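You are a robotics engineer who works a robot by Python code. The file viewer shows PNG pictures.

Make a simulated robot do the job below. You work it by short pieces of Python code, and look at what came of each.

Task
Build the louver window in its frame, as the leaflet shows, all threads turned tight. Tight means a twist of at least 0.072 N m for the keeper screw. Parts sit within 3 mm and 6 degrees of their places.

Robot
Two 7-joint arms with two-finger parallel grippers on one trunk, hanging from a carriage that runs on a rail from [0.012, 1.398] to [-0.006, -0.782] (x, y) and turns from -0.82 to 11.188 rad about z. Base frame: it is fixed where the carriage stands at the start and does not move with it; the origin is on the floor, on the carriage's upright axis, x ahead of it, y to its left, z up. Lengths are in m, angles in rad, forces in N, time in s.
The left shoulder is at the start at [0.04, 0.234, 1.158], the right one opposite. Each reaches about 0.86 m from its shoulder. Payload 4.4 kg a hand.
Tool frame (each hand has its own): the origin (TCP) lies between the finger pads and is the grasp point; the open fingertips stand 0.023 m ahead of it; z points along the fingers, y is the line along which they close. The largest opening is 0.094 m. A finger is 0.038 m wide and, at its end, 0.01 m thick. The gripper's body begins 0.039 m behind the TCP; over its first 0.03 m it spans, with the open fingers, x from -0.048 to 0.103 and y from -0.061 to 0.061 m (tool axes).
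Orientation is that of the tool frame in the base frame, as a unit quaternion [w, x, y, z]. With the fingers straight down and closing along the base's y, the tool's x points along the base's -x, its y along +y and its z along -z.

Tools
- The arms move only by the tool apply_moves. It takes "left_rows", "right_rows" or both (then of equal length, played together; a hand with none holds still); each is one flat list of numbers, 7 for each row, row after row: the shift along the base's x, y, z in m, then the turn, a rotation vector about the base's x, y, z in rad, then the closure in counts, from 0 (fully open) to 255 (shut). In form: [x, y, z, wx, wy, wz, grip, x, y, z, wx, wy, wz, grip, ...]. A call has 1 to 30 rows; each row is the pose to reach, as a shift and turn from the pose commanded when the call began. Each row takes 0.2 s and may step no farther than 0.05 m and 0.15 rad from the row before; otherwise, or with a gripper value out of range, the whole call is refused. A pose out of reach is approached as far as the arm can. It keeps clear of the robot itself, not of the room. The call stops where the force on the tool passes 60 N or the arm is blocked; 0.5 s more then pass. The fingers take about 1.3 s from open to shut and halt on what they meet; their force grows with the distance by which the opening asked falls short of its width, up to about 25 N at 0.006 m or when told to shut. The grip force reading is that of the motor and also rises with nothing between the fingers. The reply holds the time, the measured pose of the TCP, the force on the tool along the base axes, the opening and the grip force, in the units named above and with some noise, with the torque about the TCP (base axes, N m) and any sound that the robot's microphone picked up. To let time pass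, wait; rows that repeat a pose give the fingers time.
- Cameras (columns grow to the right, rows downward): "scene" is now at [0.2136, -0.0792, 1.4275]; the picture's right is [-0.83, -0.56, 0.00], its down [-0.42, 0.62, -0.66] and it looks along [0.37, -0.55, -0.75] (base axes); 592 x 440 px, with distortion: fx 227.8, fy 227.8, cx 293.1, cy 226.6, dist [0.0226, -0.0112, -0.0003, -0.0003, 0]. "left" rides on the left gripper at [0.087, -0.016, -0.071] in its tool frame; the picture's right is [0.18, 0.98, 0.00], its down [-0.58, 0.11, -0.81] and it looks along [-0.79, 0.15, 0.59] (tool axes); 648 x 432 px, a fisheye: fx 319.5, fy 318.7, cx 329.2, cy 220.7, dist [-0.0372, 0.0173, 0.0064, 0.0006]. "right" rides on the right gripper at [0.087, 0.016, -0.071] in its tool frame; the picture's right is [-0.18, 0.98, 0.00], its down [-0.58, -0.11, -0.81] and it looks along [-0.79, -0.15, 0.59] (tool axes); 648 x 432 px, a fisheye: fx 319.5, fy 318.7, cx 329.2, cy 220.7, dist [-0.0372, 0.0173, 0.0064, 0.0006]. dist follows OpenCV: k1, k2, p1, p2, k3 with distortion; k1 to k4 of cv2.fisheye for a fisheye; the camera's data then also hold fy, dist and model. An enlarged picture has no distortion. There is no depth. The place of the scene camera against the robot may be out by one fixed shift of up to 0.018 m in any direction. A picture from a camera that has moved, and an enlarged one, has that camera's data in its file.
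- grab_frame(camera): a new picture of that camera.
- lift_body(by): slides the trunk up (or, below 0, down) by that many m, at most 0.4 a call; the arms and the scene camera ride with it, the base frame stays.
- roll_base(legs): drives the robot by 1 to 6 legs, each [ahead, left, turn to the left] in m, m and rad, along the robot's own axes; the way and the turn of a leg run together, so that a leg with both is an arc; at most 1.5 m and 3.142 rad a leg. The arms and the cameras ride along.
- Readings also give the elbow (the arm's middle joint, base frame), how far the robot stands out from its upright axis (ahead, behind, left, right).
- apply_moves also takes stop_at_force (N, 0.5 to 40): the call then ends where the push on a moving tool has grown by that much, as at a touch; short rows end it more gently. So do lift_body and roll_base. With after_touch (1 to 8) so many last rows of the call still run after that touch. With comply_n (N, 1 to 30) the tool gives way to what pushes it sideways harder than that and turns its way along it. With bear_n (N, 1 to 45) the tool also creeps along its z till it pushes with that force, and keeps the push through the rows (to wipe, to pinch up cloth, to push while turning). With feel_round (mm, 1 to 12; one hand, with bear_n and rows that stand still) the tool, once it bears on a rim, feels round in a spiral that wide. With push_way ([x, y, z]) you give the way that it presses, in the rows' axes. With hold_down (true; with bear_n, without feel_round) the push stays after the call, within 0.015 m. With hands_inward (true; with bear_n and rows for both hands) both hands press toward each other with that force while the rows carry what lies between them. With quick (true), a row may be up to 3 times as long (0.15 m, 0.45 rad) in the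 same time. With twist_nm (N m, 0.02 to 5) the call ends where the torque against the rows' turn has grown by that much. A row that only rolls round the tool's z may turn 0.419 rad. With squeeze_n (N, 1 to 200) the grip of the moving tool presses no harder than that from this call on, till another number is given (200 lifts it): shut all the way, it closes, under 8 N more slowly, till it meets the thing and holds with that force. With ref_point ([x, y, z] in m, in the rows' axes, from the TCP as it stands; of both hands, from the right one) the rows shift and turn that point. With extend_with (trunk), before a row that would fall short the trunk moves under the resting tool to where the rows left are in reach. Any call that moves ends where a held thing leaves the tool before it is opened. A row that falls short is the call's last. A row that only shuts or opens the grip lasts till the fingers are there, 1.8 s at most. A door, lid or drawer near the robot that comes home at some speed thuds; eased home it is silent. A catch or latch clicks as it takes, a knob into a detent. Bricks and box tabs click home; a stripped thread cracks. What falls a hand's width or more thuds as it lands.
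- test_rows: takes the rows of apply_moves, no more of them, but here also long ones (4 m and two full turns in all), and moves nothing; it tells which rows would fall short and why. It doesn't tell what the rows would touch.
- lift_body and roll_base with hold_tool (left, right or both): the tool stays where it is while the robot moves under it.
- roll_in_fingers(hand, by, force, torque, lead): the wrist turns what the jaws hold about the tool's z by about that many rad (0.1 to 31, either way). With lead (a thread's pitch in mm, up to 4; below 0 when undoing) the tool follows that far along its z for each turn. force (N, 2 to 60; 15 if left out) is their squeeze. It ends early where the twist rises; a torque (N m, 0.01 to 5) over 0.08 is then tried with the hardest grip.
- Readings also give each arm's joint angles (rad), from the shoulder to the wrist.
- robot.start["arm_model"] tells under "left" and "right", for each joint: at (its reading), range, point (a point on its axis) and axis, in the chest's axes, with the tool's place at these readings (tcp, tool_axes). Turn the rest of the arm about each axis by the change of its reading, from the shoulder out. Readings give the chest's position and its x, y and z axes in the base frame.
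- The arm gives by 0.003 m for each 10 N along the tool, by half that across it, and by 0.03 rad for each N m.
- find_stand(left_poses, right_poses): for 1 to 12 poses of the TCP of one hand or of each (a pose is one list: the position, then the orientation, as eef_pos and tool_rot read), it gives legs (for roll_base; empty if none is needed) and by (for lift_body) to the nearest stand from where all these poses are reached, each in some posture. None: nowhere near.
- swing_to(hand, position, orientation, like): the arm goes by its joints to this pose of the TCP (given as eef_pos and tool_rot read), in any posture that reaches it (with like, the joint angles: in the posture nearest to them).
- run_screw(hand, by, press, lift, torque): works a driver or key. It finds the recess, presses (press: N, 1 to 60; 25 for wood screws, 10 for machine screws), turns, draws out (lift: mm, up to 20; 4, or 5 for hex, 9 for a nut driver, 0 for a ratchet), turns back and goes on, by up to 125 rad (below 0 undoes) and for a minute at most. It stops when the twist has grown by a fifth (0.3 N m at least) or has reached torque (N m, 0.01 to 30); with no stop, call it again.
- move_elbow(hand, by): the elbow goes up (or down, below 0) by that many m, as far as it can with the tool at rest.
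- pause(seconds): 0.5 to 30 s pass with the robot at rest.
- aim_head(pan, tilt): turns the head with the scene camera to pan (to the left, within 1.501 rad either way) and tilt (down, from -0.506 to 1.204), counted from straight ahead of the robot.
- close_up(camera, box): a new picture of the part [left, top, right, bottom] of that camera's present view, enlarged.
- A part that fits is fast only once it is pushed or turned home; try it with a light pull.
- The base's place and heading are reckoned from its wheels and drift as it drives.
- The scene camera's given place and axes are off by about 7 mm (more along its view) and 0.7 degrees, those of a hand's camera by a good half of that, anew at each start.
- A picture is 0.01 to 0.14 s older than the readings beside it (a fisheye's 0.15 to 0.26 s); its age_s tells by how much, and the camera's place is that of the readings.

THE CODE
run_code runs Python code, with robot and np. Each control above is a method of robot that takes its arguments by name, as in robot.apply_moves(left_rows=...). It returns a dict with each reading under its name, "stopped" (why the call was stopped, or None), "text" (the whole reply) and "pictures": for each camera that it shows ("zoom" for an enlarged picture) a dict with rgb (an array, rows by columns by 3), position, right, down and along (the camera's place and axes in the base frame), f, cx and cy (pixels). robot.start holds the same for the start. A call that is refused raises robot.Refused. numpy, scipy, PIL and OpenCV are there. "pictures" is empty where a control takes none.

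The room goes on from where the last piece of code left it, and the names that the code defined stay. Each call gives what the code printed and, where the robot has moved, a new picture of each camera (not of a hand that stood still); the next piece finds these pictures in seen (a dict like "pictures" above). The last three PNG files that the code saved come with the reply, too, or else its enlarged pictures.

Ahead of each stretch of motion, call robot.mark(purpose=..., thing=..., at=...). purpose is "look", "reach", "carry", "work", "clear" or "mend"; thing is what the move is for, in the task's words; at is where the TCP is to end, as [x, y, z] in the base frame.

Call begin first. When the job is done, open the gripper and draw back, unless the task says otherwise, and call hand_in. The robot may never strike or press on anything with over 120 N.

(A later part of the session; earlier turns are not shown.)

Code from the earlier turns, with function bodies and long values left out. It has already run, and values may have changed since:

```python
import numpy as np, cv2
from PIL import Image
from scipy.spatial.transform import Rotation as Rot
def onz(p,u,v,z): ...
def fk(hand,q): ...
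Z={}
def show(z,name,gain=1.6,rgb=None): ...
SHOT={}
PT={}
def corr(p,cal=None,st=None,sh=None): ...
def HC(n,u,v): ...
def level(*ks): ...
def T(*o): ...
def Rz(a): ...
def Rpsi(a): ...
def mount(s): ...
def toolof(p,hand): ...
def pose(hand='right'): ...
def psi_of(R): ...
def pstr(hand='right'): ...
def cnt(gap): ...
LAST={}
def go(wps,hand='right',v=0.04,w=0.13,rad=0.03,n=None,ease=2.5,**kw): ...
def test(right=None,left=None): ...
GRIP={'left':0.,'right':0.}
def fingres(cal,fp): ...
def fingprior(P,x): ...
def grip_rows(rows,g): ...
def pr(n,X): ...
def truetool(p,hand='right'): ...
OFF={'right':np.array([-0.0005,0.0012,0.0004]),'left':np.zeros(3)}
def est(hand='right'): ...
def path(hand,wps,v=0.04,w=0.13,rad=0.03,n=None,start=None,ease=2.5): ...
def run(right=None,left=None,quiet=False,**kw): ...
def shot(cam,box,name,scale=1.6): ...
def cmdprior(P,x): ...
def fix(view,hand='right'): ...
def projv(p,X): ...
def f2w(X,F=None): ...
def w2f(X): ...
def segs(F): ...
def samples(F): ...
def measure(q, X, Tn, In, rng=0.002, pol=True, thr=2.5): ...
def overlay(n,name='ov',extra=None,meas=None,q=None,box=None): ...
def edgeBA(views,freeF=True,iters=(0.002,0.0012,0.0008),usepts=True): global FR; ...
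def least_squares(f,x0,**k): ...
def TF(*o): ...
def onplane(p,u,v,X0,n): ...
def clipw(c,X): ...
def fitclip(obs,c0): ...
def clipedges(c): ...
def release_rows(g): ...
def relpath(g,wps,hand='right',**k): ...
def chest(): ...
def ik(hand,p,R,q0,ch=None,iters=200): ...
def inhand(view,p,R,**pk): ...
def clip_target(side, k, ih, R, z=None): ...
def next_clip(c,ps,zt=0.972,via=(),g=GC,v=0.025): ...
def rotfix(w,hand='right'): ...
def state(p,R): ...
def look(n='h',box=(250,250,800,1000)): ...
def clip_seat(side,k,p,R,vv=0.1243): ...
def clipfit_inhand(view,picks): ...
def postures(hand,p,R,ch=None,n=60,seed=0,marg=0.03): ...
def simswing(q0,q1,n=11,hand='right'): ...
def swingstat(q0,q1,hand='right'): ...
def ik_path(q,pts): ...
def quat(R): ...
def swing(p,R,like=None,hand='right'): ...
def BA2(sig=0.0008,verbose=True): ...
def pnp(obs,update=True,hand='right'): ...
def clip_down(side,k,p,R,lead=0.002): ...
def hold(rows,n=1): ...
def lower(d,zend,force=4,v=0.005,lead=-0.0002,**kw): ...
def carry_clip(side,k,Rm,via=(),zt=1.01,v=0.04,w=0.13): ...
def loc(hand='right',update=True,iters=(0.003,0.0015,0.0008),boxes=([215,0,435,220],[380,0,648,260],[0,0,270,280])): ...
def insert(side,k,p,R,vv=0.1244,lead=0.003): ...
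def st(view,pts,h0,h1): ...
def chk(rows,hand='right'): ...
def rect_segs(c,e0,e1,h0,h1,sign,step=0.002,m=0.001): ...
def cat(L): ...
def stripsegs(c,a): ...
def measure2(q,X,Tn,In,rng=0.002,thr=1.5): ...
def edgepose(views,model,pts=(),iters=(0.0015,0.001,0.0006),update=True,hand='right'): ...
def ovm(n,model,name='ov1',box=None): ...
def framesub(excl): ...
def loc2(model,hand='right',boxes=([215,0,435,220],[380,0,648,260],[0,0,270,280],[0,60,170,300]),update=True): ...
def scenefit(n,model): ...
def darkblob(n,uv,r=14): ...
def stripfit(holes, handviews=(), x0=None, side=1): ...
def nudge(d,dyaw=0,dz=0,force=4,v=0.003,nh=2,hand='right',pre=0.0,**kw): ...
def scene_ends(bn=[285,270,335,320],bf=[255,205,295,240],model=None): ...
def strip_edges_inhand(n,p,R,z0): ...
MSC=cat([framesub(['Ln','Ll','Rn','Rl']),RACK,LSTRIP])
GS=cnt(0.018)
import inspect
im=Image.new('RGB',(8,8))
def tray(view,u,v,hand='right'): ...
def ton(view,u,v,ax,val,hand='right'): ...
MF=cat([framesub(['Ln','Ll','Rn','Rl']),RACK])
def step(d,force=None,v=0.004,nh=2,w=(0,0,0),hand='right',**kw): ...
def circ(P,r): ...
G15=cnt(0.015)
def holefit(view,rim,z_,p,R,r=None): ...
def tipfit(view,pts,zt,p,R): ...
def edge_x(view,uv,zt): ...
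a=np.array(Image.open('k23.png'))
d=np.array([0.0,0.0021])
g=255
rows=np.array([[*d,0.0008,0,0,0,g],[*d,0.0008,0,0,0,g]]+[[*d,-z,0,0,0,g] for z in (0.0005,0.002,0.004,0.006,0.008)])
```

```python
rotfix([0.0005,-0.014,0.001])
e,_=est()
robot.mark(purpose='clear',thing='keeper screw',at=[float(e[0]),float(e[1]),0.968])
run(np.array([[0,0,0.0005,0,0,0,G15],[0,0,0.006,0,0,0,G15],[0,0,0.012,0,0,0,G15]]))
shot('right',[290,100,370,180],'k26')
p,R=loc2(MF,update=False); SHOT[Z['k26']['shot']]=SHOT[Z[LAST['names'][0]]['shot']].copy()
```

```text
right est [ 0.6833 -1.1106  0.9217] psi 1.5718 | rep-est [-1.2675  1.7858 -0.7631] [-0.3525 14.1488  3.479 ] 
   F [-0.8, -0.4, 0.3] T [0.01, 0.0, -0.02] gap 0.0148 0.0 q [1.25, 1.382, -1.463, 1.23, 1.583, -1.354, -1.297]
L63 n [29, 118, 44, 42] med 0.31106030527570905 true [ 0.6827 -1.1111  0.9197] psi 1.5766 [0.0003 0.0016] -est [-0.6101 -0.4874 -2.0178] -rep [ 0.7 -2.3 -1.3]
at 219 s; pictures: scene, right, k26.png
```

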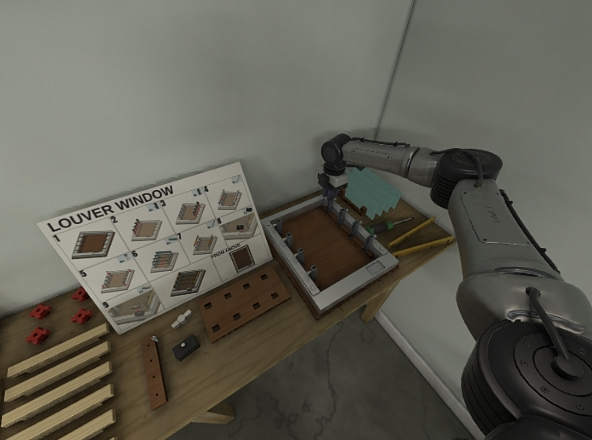

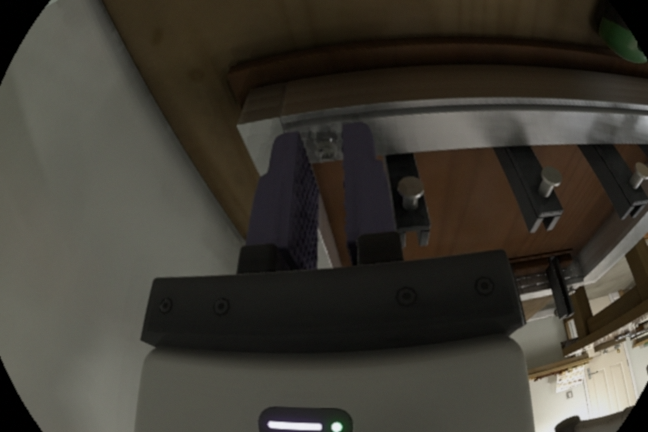

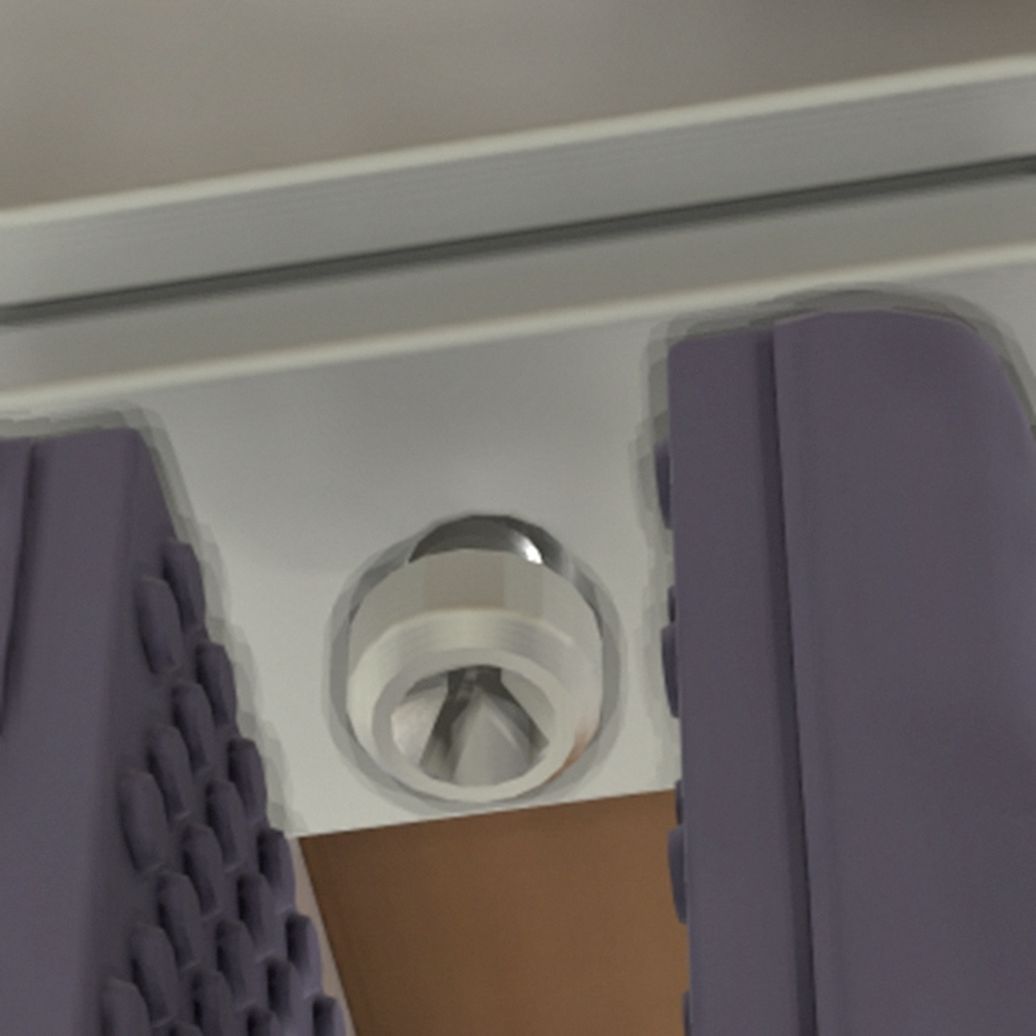

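```python
rotfix([-0.0005,0.012,-0.001]); OFF['right']=OFF['right']+np.array([-0.0006,-0.0005,-0.001])
for z_ in (0.891,0.892,0.893,0.894): print(z_,w2f(onz(*HC('k26',472,725),z_))*1000)
TH=np.radians(23); RT=Rot.from_rotvec([TH,0,0]).as_matrix()@Rpsi(np.pi/2)
HT=np.array([0.004,0,0.018])
S1=np.array([0.5334,-0.4826,0.8637]); gp=S1-RT@HT; print(gp)
e,_=est()
tg=gp+[-0.005,0.0005,0.014]
rows=path('right',[(e+[0,0,0.05],np.pi/2,G15),([0.52,-0.93,0.98],np.pi/2,GS),([tg[0],-0.6,0.955],RT,GS),([tg[0],tg[1]-0.005,0.925],RT,GS),(tg,RT,GS)],v=0.045,rad=0.025)
chk(rows)
HLF=f2w(np.array([0.1283,0.1226,0.885])); pl=HLF+[0,0,0.0125]-RT@HT; print(pl)
for q in postures(pl,RT): print(np.round(q,2) if not isinstance(q,tuple) else q)
```

```text
0.891 [ 128.5124 -121.6595  891.    ]
0.892 [ 128.3446 -122.566   892.    ]
0.893 [ 128.1769 -123.4724  893.    ]
0.894 [ 128.0091 -124.3788  894.    ]
[ 0.5334 -0.486   0.8818]
20 every row is in reach
[ 0.6872 -0.8694  0.9156]
Traceback (most recent call last):
  File "code136", line 11, in <module>
    for q in postures(pl,RT): print(np.round(q,2) if not isinstance(q,tuple) else q)
             ~~~~~~~~^^^^^^^
TypeError: postures() missing 1 required positional argument: 'R'
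at 219 s; pictures: scene
```

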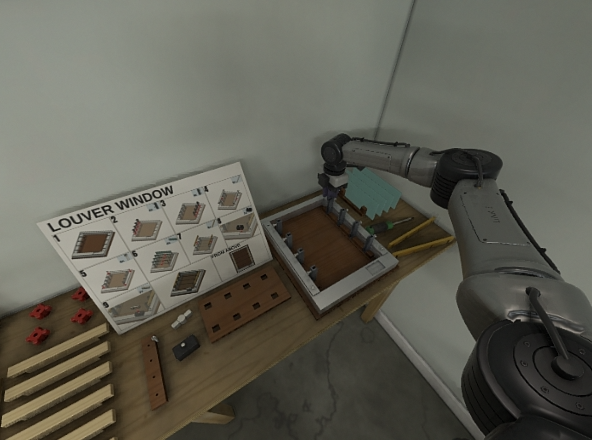

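```python
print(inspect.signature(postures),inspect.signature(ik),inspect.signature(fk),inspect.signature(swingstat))
e,Re=est(); w=Rot.from_matrix(RT@Re.T).as_rotvec()
test(right=[np.r_[0,0,0.05,0,0,0,GS],np.r_[gp+[0,0,0.07]-e,w,GS],np.r_[np.array([0.53,-0.93,0.985])-e,w,GS],np.r_[pl+[0,0,0.06]-e,w,GS],np.r_[pl-e,w,GS]])
robot.mark(purpose='reach',thing='keeper screw',at=[float(x) for x in gp])
run(hold(rows,2))
shot('right',[235,60,415,240],'k27'); shot('right',[200,60,600,300],'k27b',scale=1.8)
for v_ in ('k27','k27b'):
    for k in ['Sc1','K1','K2','K3','K4','Hd','stud']: print(v_,k,np.round(pr(v_,PT[k])))
```

```text
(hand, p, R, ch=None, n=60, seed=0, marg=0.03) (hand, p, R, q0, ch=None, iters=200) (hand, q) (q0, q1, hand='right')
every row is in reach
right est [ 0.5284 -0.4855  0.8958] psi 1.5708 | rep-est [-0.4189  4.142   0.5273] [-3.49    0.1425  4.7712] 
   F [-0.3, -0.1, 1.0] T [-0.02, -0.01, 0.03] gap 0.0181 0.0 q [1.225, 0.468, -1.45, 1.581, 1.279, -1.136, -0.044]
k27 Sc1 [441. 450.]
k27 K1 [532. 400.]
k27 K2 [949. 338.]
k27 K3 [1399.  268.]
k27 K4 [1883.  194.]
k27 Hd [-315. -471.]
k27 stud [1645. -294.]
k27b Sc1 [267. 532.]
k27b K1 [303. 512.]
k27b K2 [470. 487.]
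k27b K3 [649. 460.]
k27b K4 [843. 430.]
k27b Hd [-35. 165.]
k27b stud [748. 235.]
at 223 s; pictures: scene, right, k27.png, k27b.png
```

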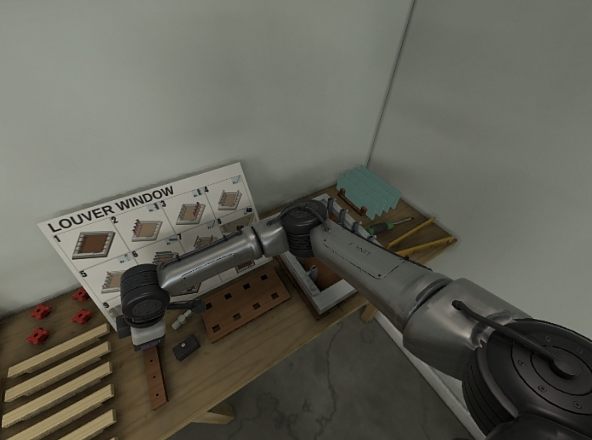

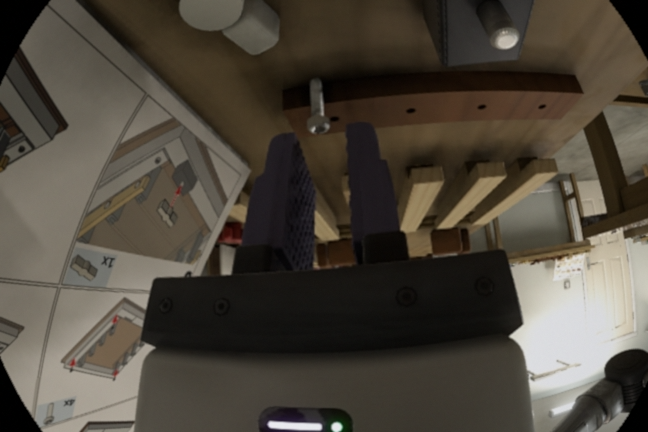

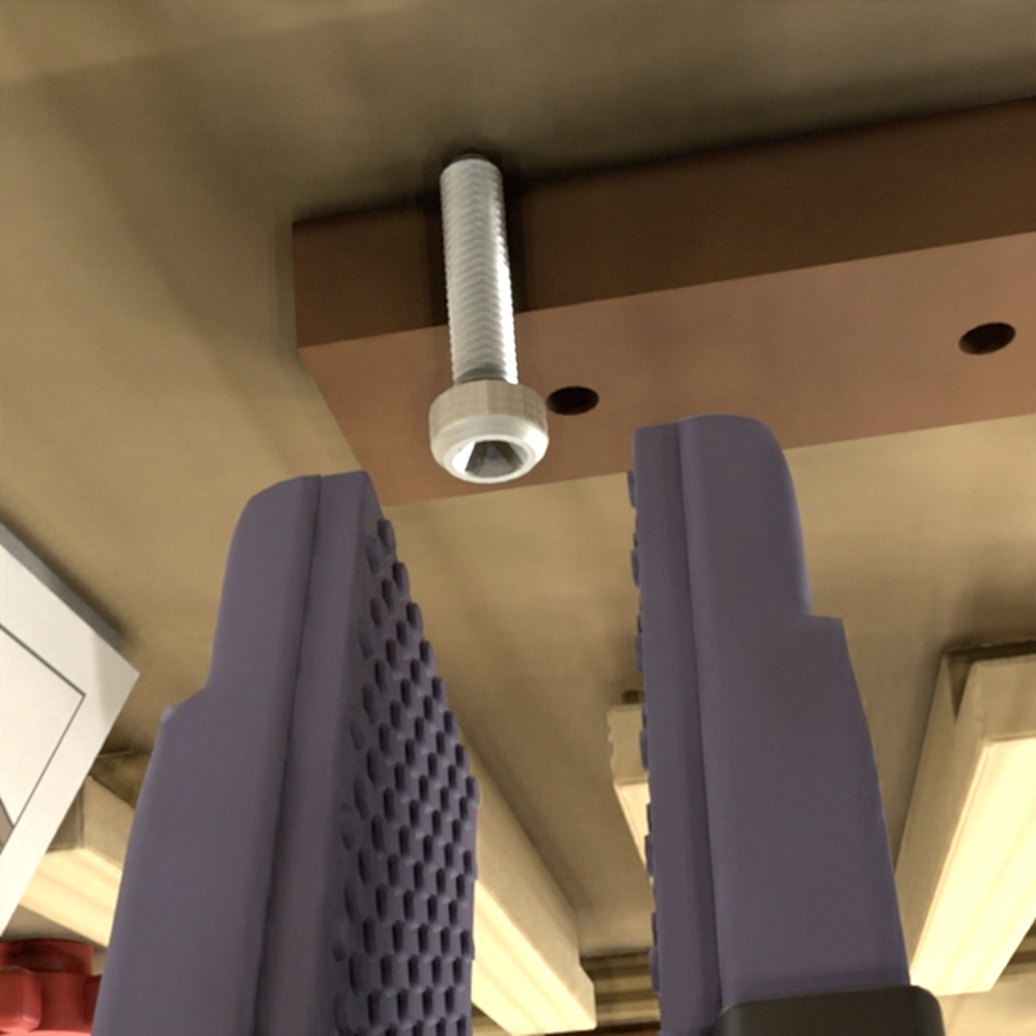

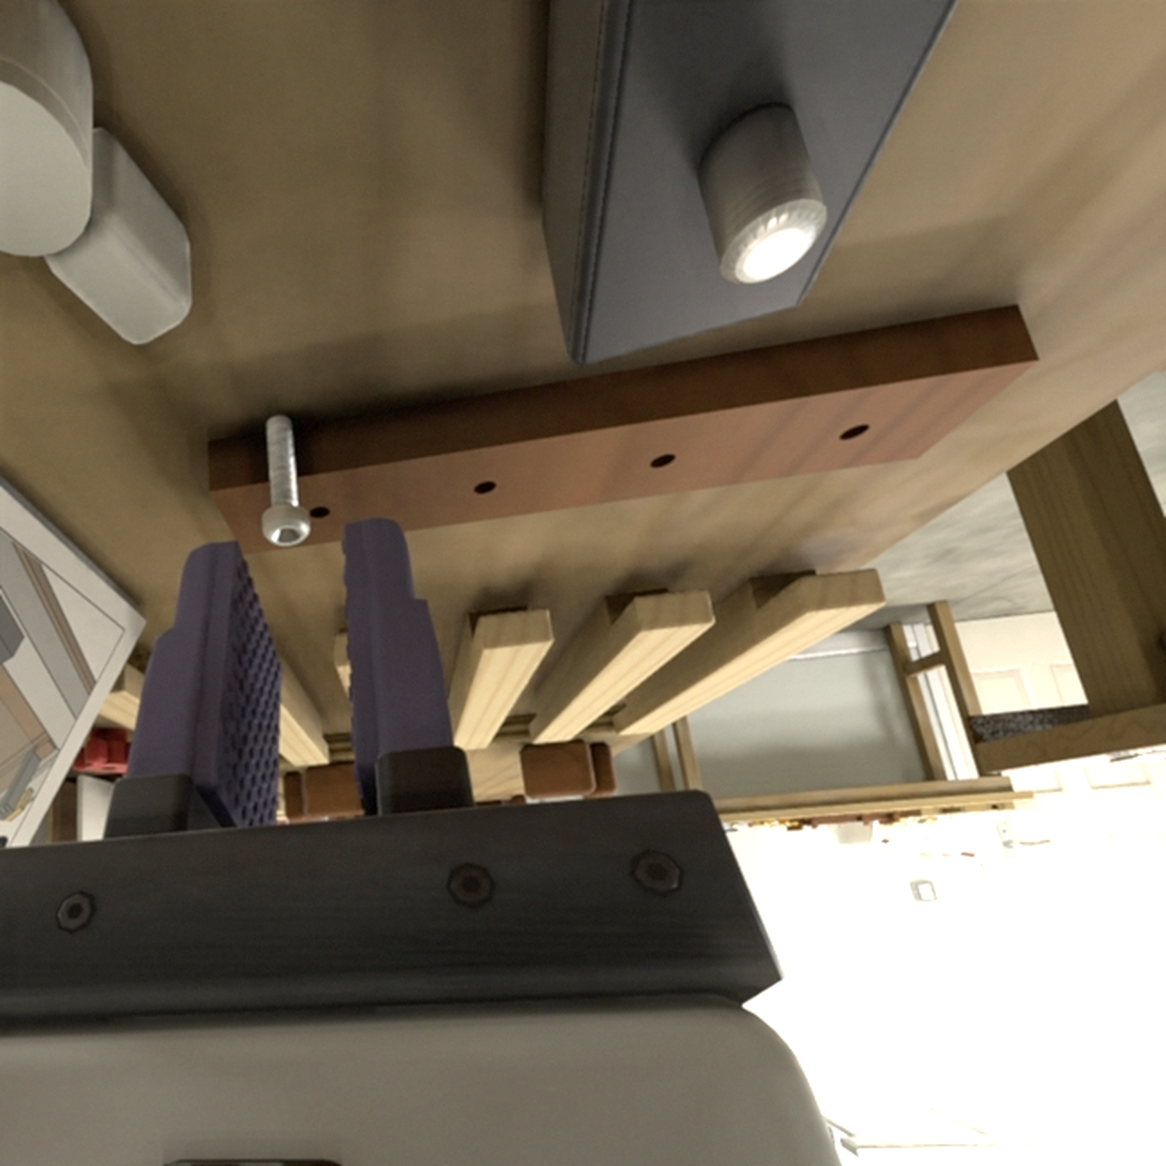

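```python
p,R=pnp([('k27','Sc1',491,459),('k27','K1',573,400.5),('k27','K2',987,338),('k27b','K3',663,460.5),('k27b','K4',854,432),('k27b','stud',777,251)])
print(Rot.from_matrix(R@RT.T).as_rotvec()*1000)
print(onz(*HC('k27',491,459),0.8637),onz(*HC('k27',471,165),0.8395)); print((gp-p)*1000); im.save('s.png')
```

```text
res [1.8 0.6 1.  0.4 0.2 0.8]
true [ 0.5314 -0.4836  0.8967] psi 1.5754 [-0.0025  0.3916] -est [3.0215 1.8504 0.8475] -rep [ 3.4403 -2.2916  0.3202]
[0.9468 0.6488 4.8507]
[ 0.5335 -0.4821  0.8637] [ 0.5329 -0.4848  0.8395]
[  1.9785  -2.3504 -14.8475]
at 223 s; pictures: s.png
```

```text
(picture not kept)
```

```python
d=np.array([0.0019,-0.0022,-0.0148]); g=GRIP['right']
rows=np.array([[d[0],d[1],-0.004,0,0,-0.003,g],[d[0],d[1],-0.010,0,0,-0.003,g],[d[0],d[1],d[2],0,0,-0.003,g]])
r=run(grip_rows(hold(rows,1),255)); rotfix([0,0,0.003])
shot('right',[270,80,380,190],'k28')
assert 0.005<r['right_finger_gap']<0.012
robot.mark(purpose='carry',thing='keeper screw',at=[float(x) for x in pl])
e,_=est(); tg=pl+[0.003,-0.001,0.018]
rows=path('right',[(e+[0,-0.01,0.07],RT,255),([0.535,-0.91,0.985],RT,255),([tg[0],-0.90,0.98],RT,255),([tg[0],tg[1]-0.003,0.955],RT,255),(tg,RT,255)],v=0.04,rad=0.025)
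chk(rows); run(hold(rows,2))
shot('right',[270,50,380,160],'k29')
p,R=loc2(MF); SHOT[Z['k29']['shot']]=SHOT[Z[LAST['names'][0]]['shot']].copy(); ovm(LAST['names'][0],MF,'ov1')
```

```text
right est [ 0.5333 -0.4858  0.8819] psi 1.5678 | rep-est [-4.3858  0.287  -2.858 ] [-3.8362  0.1745  8.1856] 
   F [0.2, -0.6, 0.4] T [0.01, -0.02, 0.02] gap 0.0081 25.6 q [1.199, 0.469, -1.456, 1.566, 1.262, -1.114, -0.059]
20 every row is in reach
right est [ 0.6902 -0.8704  0.9336] psi 1.5708 | rep-est [-3.7345  0.6545 -2.3676] [-1.8253 -1.4839  4.2847] 
   F [0.6, 0.6, -0.9] T [0.02, 0.02, 0.0] gap 0.0081 25.0 q [1.223, 1.176, -1.358, 1.436, 1.784, -1.203, -0.969]
L64 n [30, 136, 48, 49] med 0.43101671588920293 true [ 0.6878 -0.8734  0.9333] psi 1.5785 [0.0074 0.3945] -est [-2.3797 -2.9947 -0.2901] -rep [ 1.4 -3.6  2.1]
at 229 s; pictures: scene, right, k28.png, k29.png, ov1.png
```

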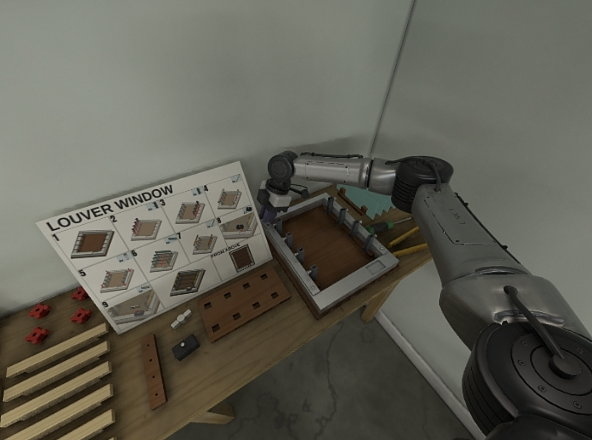

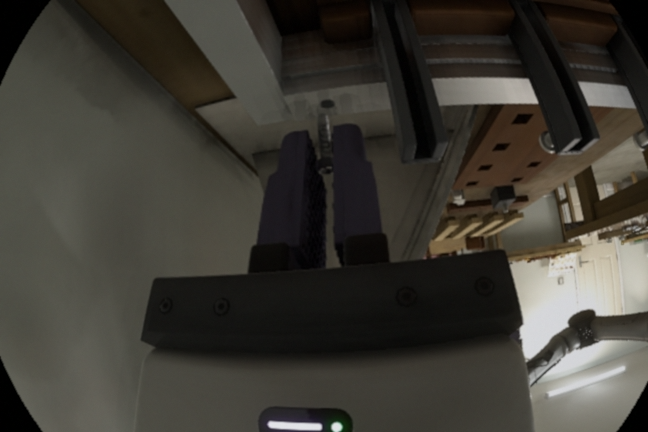

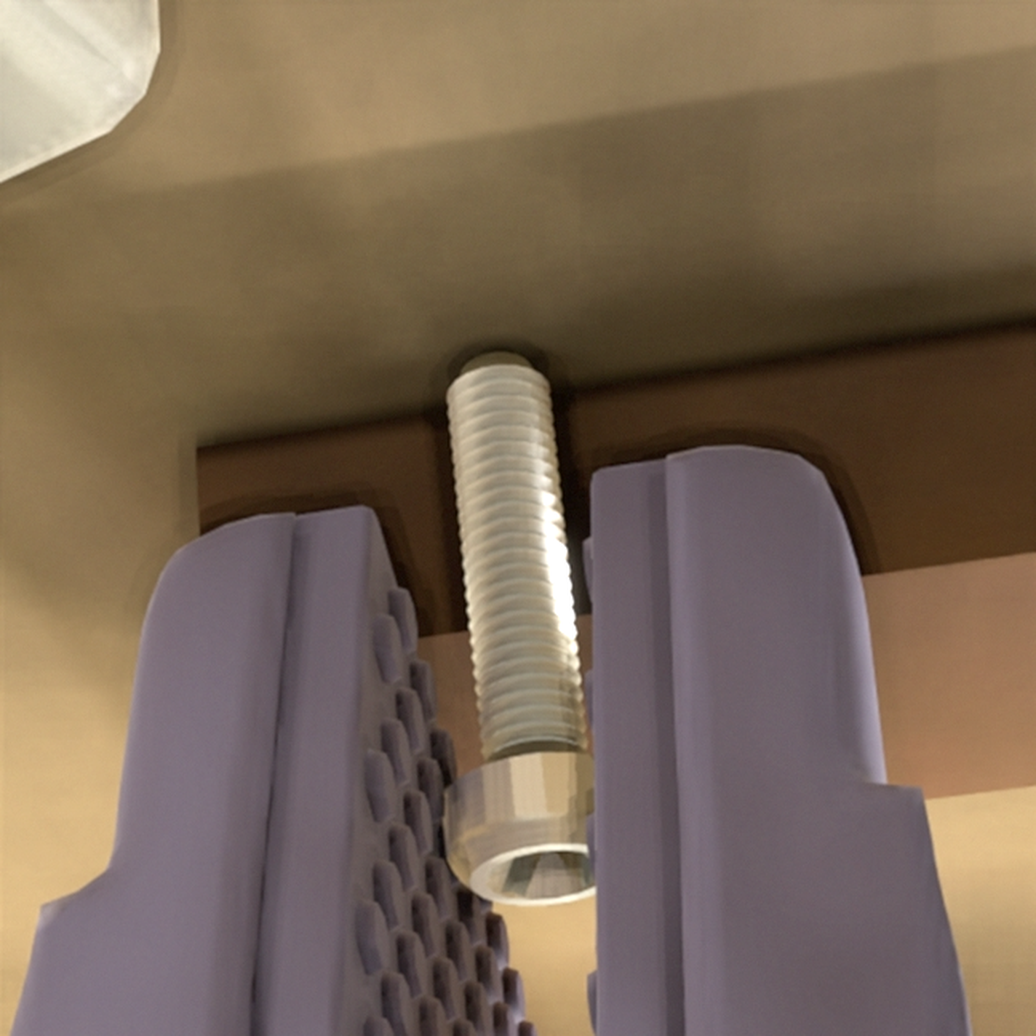

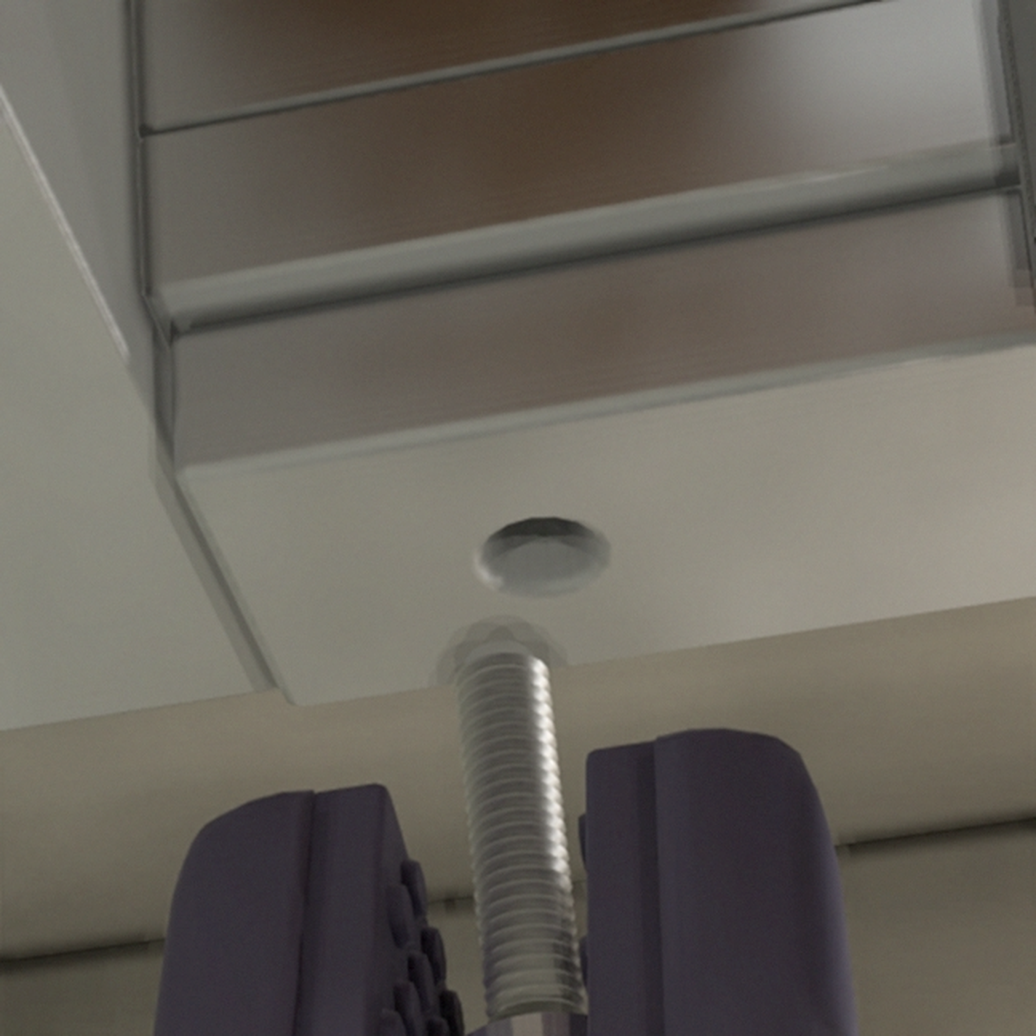

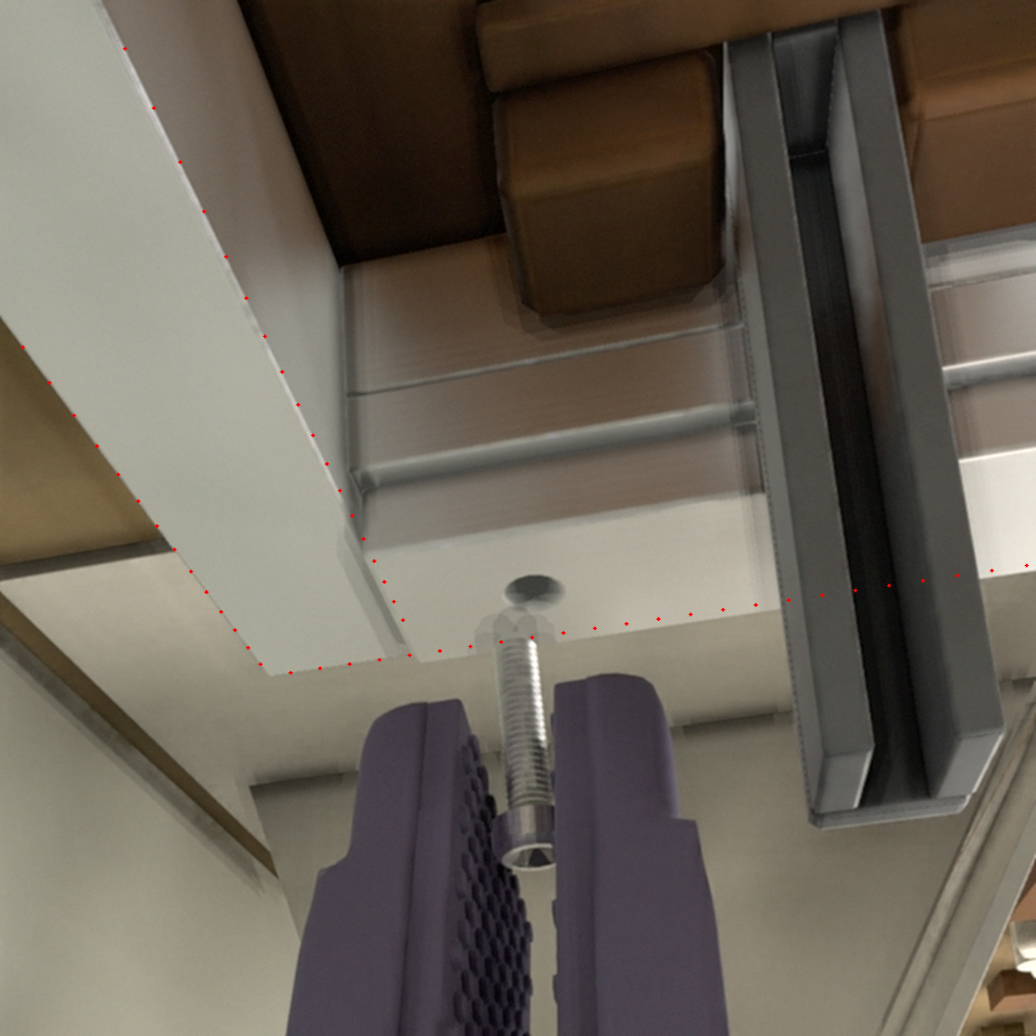

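```python
ph,Rh=p,R
cor=onz(*HC('k27',294,224),0.839); print('corner',cor, onz(*HC('k27',299,348),0.8502))
f1=onplane(*HC('k27',471,157),np.array([0,-0.4824-0.0025,0]),np.array([0,1.,0])); f2=onplane(*HC('k27',491,459),np.array([0,-0.4824,0]),np.array([0,1.,0])); print(f1,f2)
keep=OFF['right'].copy()
SHOT[Z['k28']['shot']]=np.zeros(6)
pg,Rg=pnp([('k28',f1,498,363),('k28',f2,541,872),('k28',cor,198,448)],update=False)
TIP=Rg.T@(np.array([0.5332,-0.4824,0.839])-pg); print('TIP',TIP*1000,'head',Rg.T@(f2-pg)*1000)
rim=[(482,560),(492,536),(515,522),(545,517),(578,522),(600,537),(603,558),(585,581),(550,591),(515,590),(492,579)]
for z_ in (0.884,0.885): Hh=holefit('k29',rim,z_,ph,Rh)
tp=ph+Rh@TIP; print(tp,(Hh-tp)*1000,pr('k29',tp),pr('k29',tp+[0,-0.0025,0.001])); im.save('s.png')
```

```text
corner [ 0.5488 -0.4811  0.839 ] [ 0.5491 -0.4805  0.8502]
[ 0.5329 -0.4849  0.8388] [ 0.5335 -0.4824  0.8639]
res [1.5 1.2 1.1]
true [ 0.5328 -0.4863  0.8792] psi 1.5756 [-0.0022  0.3874] -est [-155.0449  387.14    -54.1417] -rep [ 3.8589 -0.7594  0.1787]
TIP [12.0037 -0.4381 38.5609] head [ 2.3616 -0.6885 15.6103]
hole [ 0.6868 -0.8654  0.884 ] uv [127.9178 123.2902 884.    ] r 3.383512440959873 [-0.08 -0.01  0.06  0.03 -0.   -0.02 -0.07  0.08 -0.02  0.05  0.    0.03]
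hole [ 0.6866 -0.8669  0.885 ] uv [127.7379 121.7964 885.    ] r 3.341343423876467 [-0.08 -0.01  0.06  0.03 -0.   -0.02 -0.07  0.08 -0.02  0.05  0.    0.02]
[ 0.6886 -0.8692  0.8932] [-2.0019  2.3674 -8.1788] [506.9441 675.6549] [498.8883 667.3283]
at 229 s; pictures: s.png
```

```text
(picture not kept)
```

```python
shot('scene',[250,190,330,270],'sc_a',scale=1.0)
shot('scene',[230,170,410,330],'sc_b',scale=1.0)
print(Z['sc_a']['position'],Z['sc_a']['rgb'].shape)
scenefit('sc_b',MSC); Z['sc_a']['shot']=Z['sc_b']['shot']
print(pr('sc_a',tp),pr('sc_a',Hh),pr('sc_a',tp+[0,0,0.012]))
z=shot('scene',[258,205,288,235],'sc_c',scale=2.0); z['shot']=Z['sc_b']['shot']; show(z,'sc_c',gain=2.2)
print(pr('sc_c',tp),pr('sc_c',Hh),pr('sc_c',tp+[0,0,0.012]))
```

```text
[ 0.2209 -0.6656  1.4479] (444, 592, 3)
scene n 650 med px 0.1248801644623652 [-1.5889 -1.9411  0.7097 -3.4071  2.7595 -0.6797]
[176.0009 178.491 ] [175.0693 191.691 ] [174.4114 164.3526]
[456.8075 508.6586] [451.8394 579.0549] [448.3306 433.2574]
at 229 s; pictures: sc_a.png, sc_b.png, sc_c.png
```

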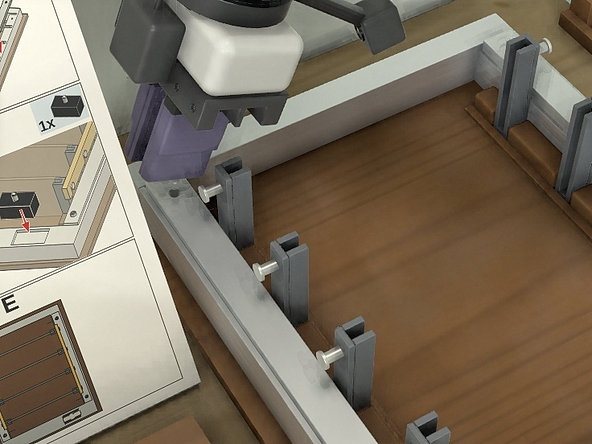

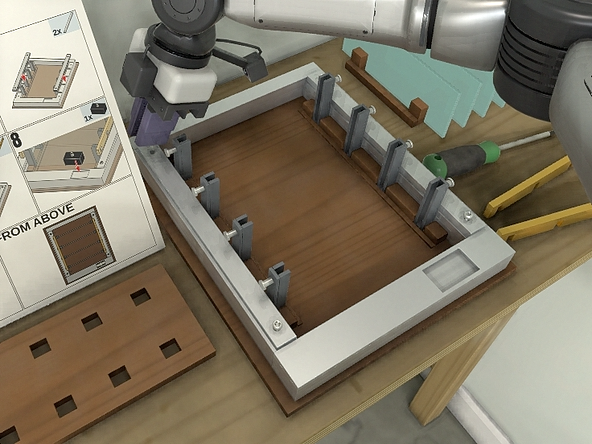

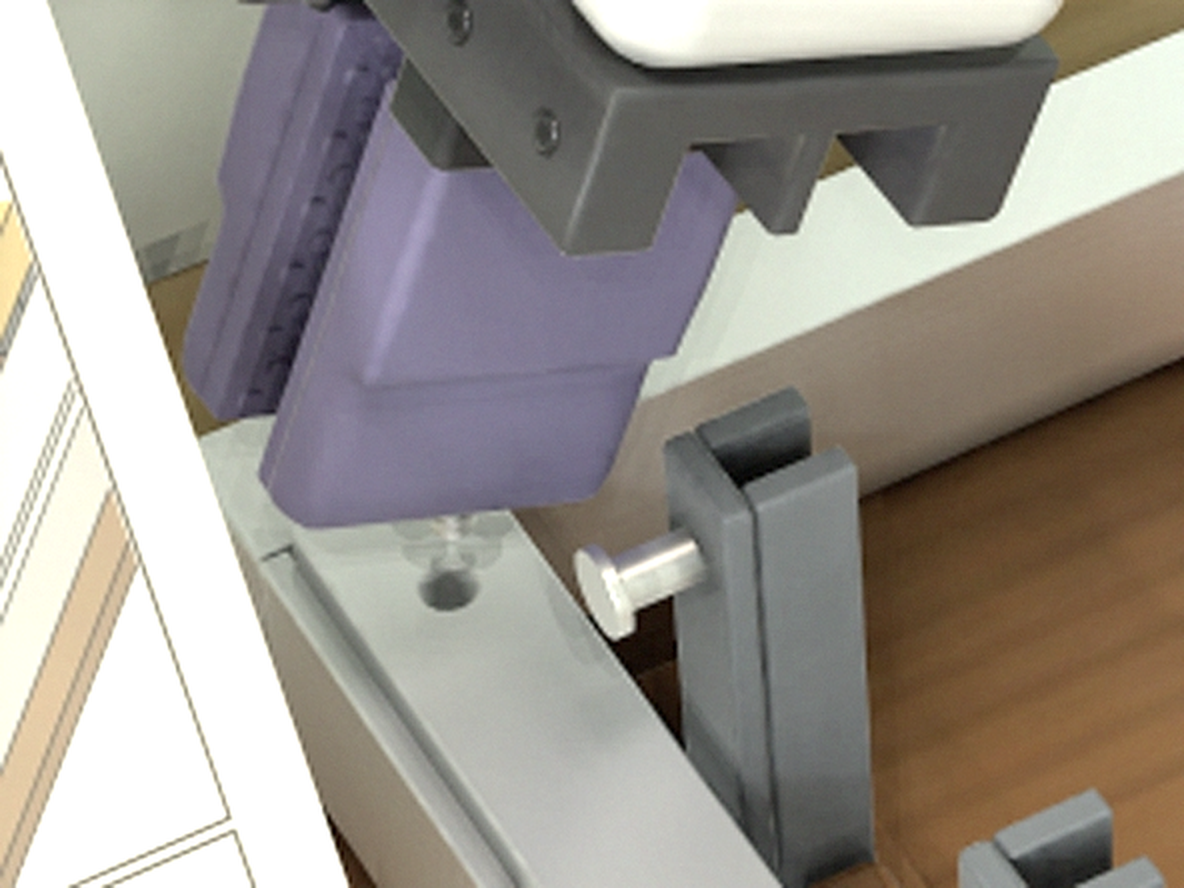

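```python
step([-0.0019,0.0025,-0.0062])
shot('right',[270,50,380,160],'k30')
ph,Rh=loc2(MF); SHOT[Z['k30']['shot']]=SHOT[Z[LAST['names'][0]]['shot']].copy()
tp=ph+Rh@TIP; print(tp,(Hh-tp)*1000,pr('k30',Hh),pr('k30',tp))
z=shot('scene',[258,205,288,235],'sc_c',scale=2.0); z['shot']=Z['sc_b']['shot']; show(z,'sc_c',gain=2.0)
```

```text
right est [ 0.6859 -0.8709  0.9271] psi 1.5708 | rep-est [-0.7847  4.1914 -2.0893] [-3.6982 -0.8518  4.3804] 
   F [-0.2, -0.3, -0.1] T [0.02, -0.04, 0.0] gap 0.0081 25.0 q [1.213, 1.173, -1.361, 1.442, 1.778, -1.189, -0.963]
L65 n [38, 164, 52, 52] med 0.49004950383554535 true [ 0.6861 -0.873   0.9263] psi 1.5727 [0.0032 0.3926] -est [ 0.1245 -2.047  -0.8498] -rep [ 0.9 -6.2  1.2]
[ 0.6866 -0.8689  0.8861] [ 0.0018  1.9997 -1.1162] [512.7684 676.77  ] [506.9441 675.6549]
at 230 s; pictures: scene, right, k30.png, sc_c.png
```

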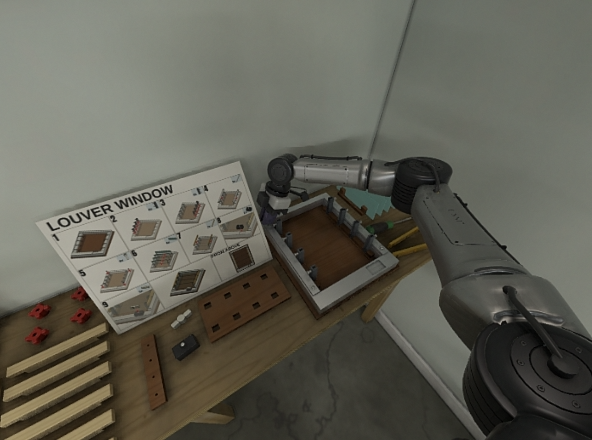

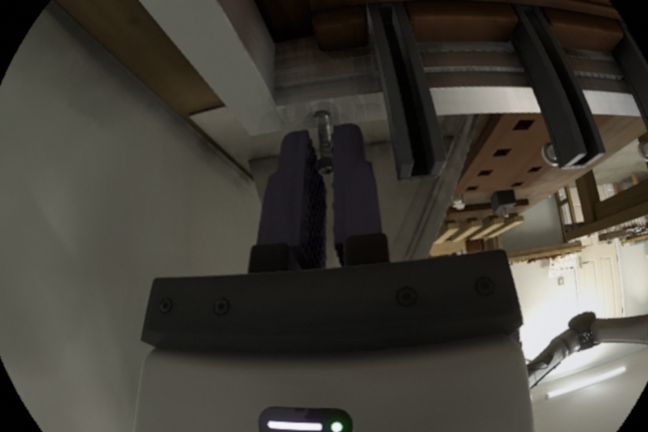

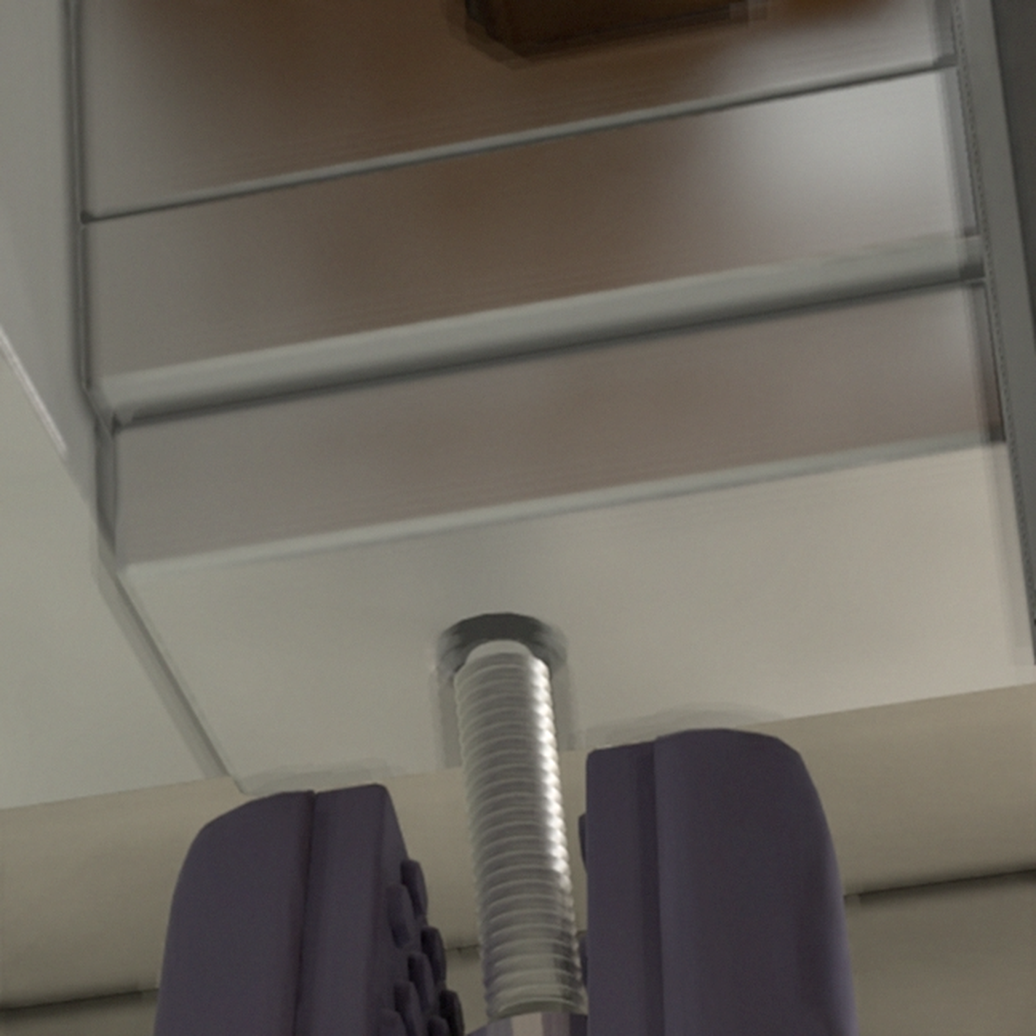

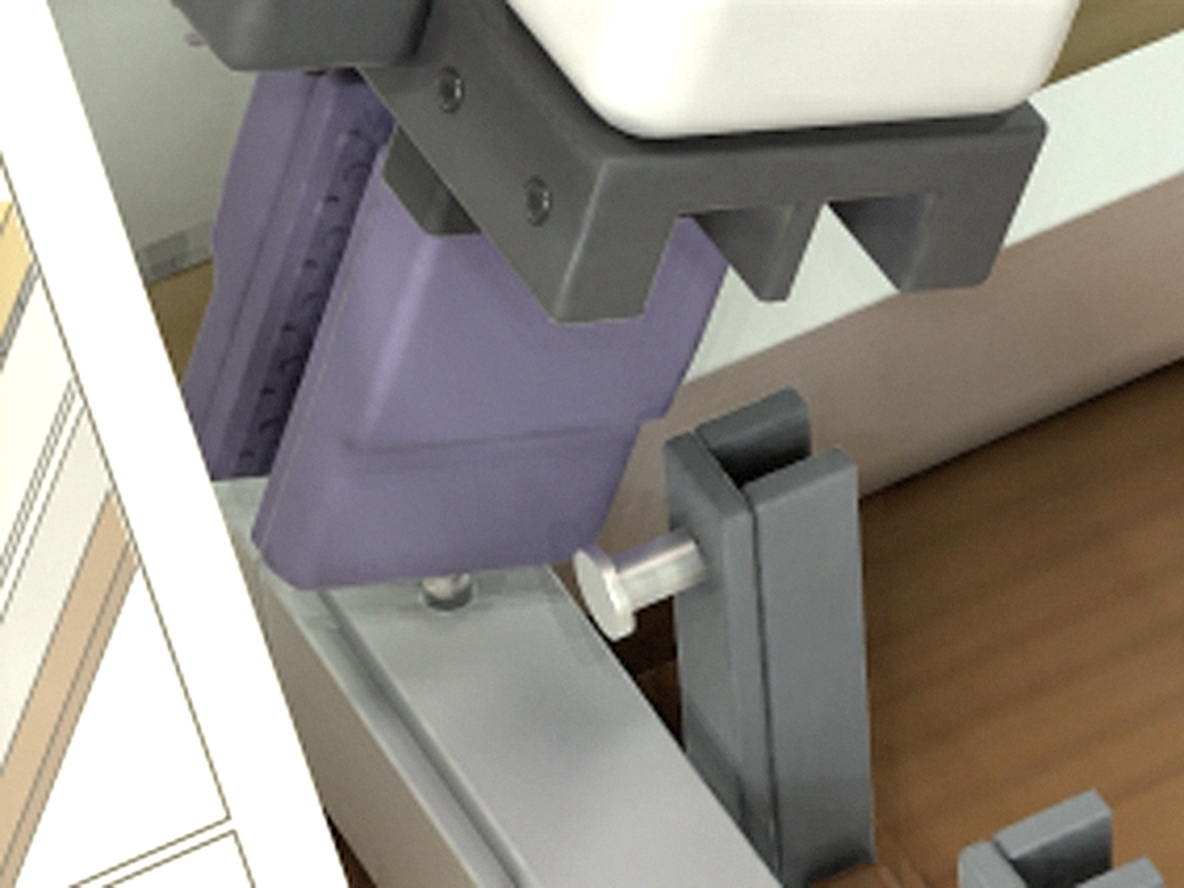

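```python
OFF['right']=OFF['right']+np.array([0,0.002,0.0005])
d=np.array([0.0,0.0]); g=255
rows=np.array([[*d,-z,0,0,0,g] for z in (0.001,0.0025,0.005,0.0075,0.0095,0.011,0.012)])
r=run(hold(rows,1),stop_at_force=6)
shot('right',[270,80,380,190],'k31')
z=shot('scene',[258,205,288,235],'sc_c',scale=2.0); z['shot']=Z['sc_b']['shot']; show(z,'sc_c',gain=2.0)
```

```text
right est [ 0.6861 -0.871   0.9148] psi 1.5708 | rep-est [-0.7513  2.1068  0.6238] [-2.422  -2.5002  6.1766] 
   F [-1.7, 0.6, 0.7] T [-0.01, 0.02, -0.01] gap 0.0081 24.5 q [1.192, 1.168, -1.361, 1.428, 1.778, -1.171, -0.979]
at 232 s; pictures: scene, right, k31.png, sc_c.png
```

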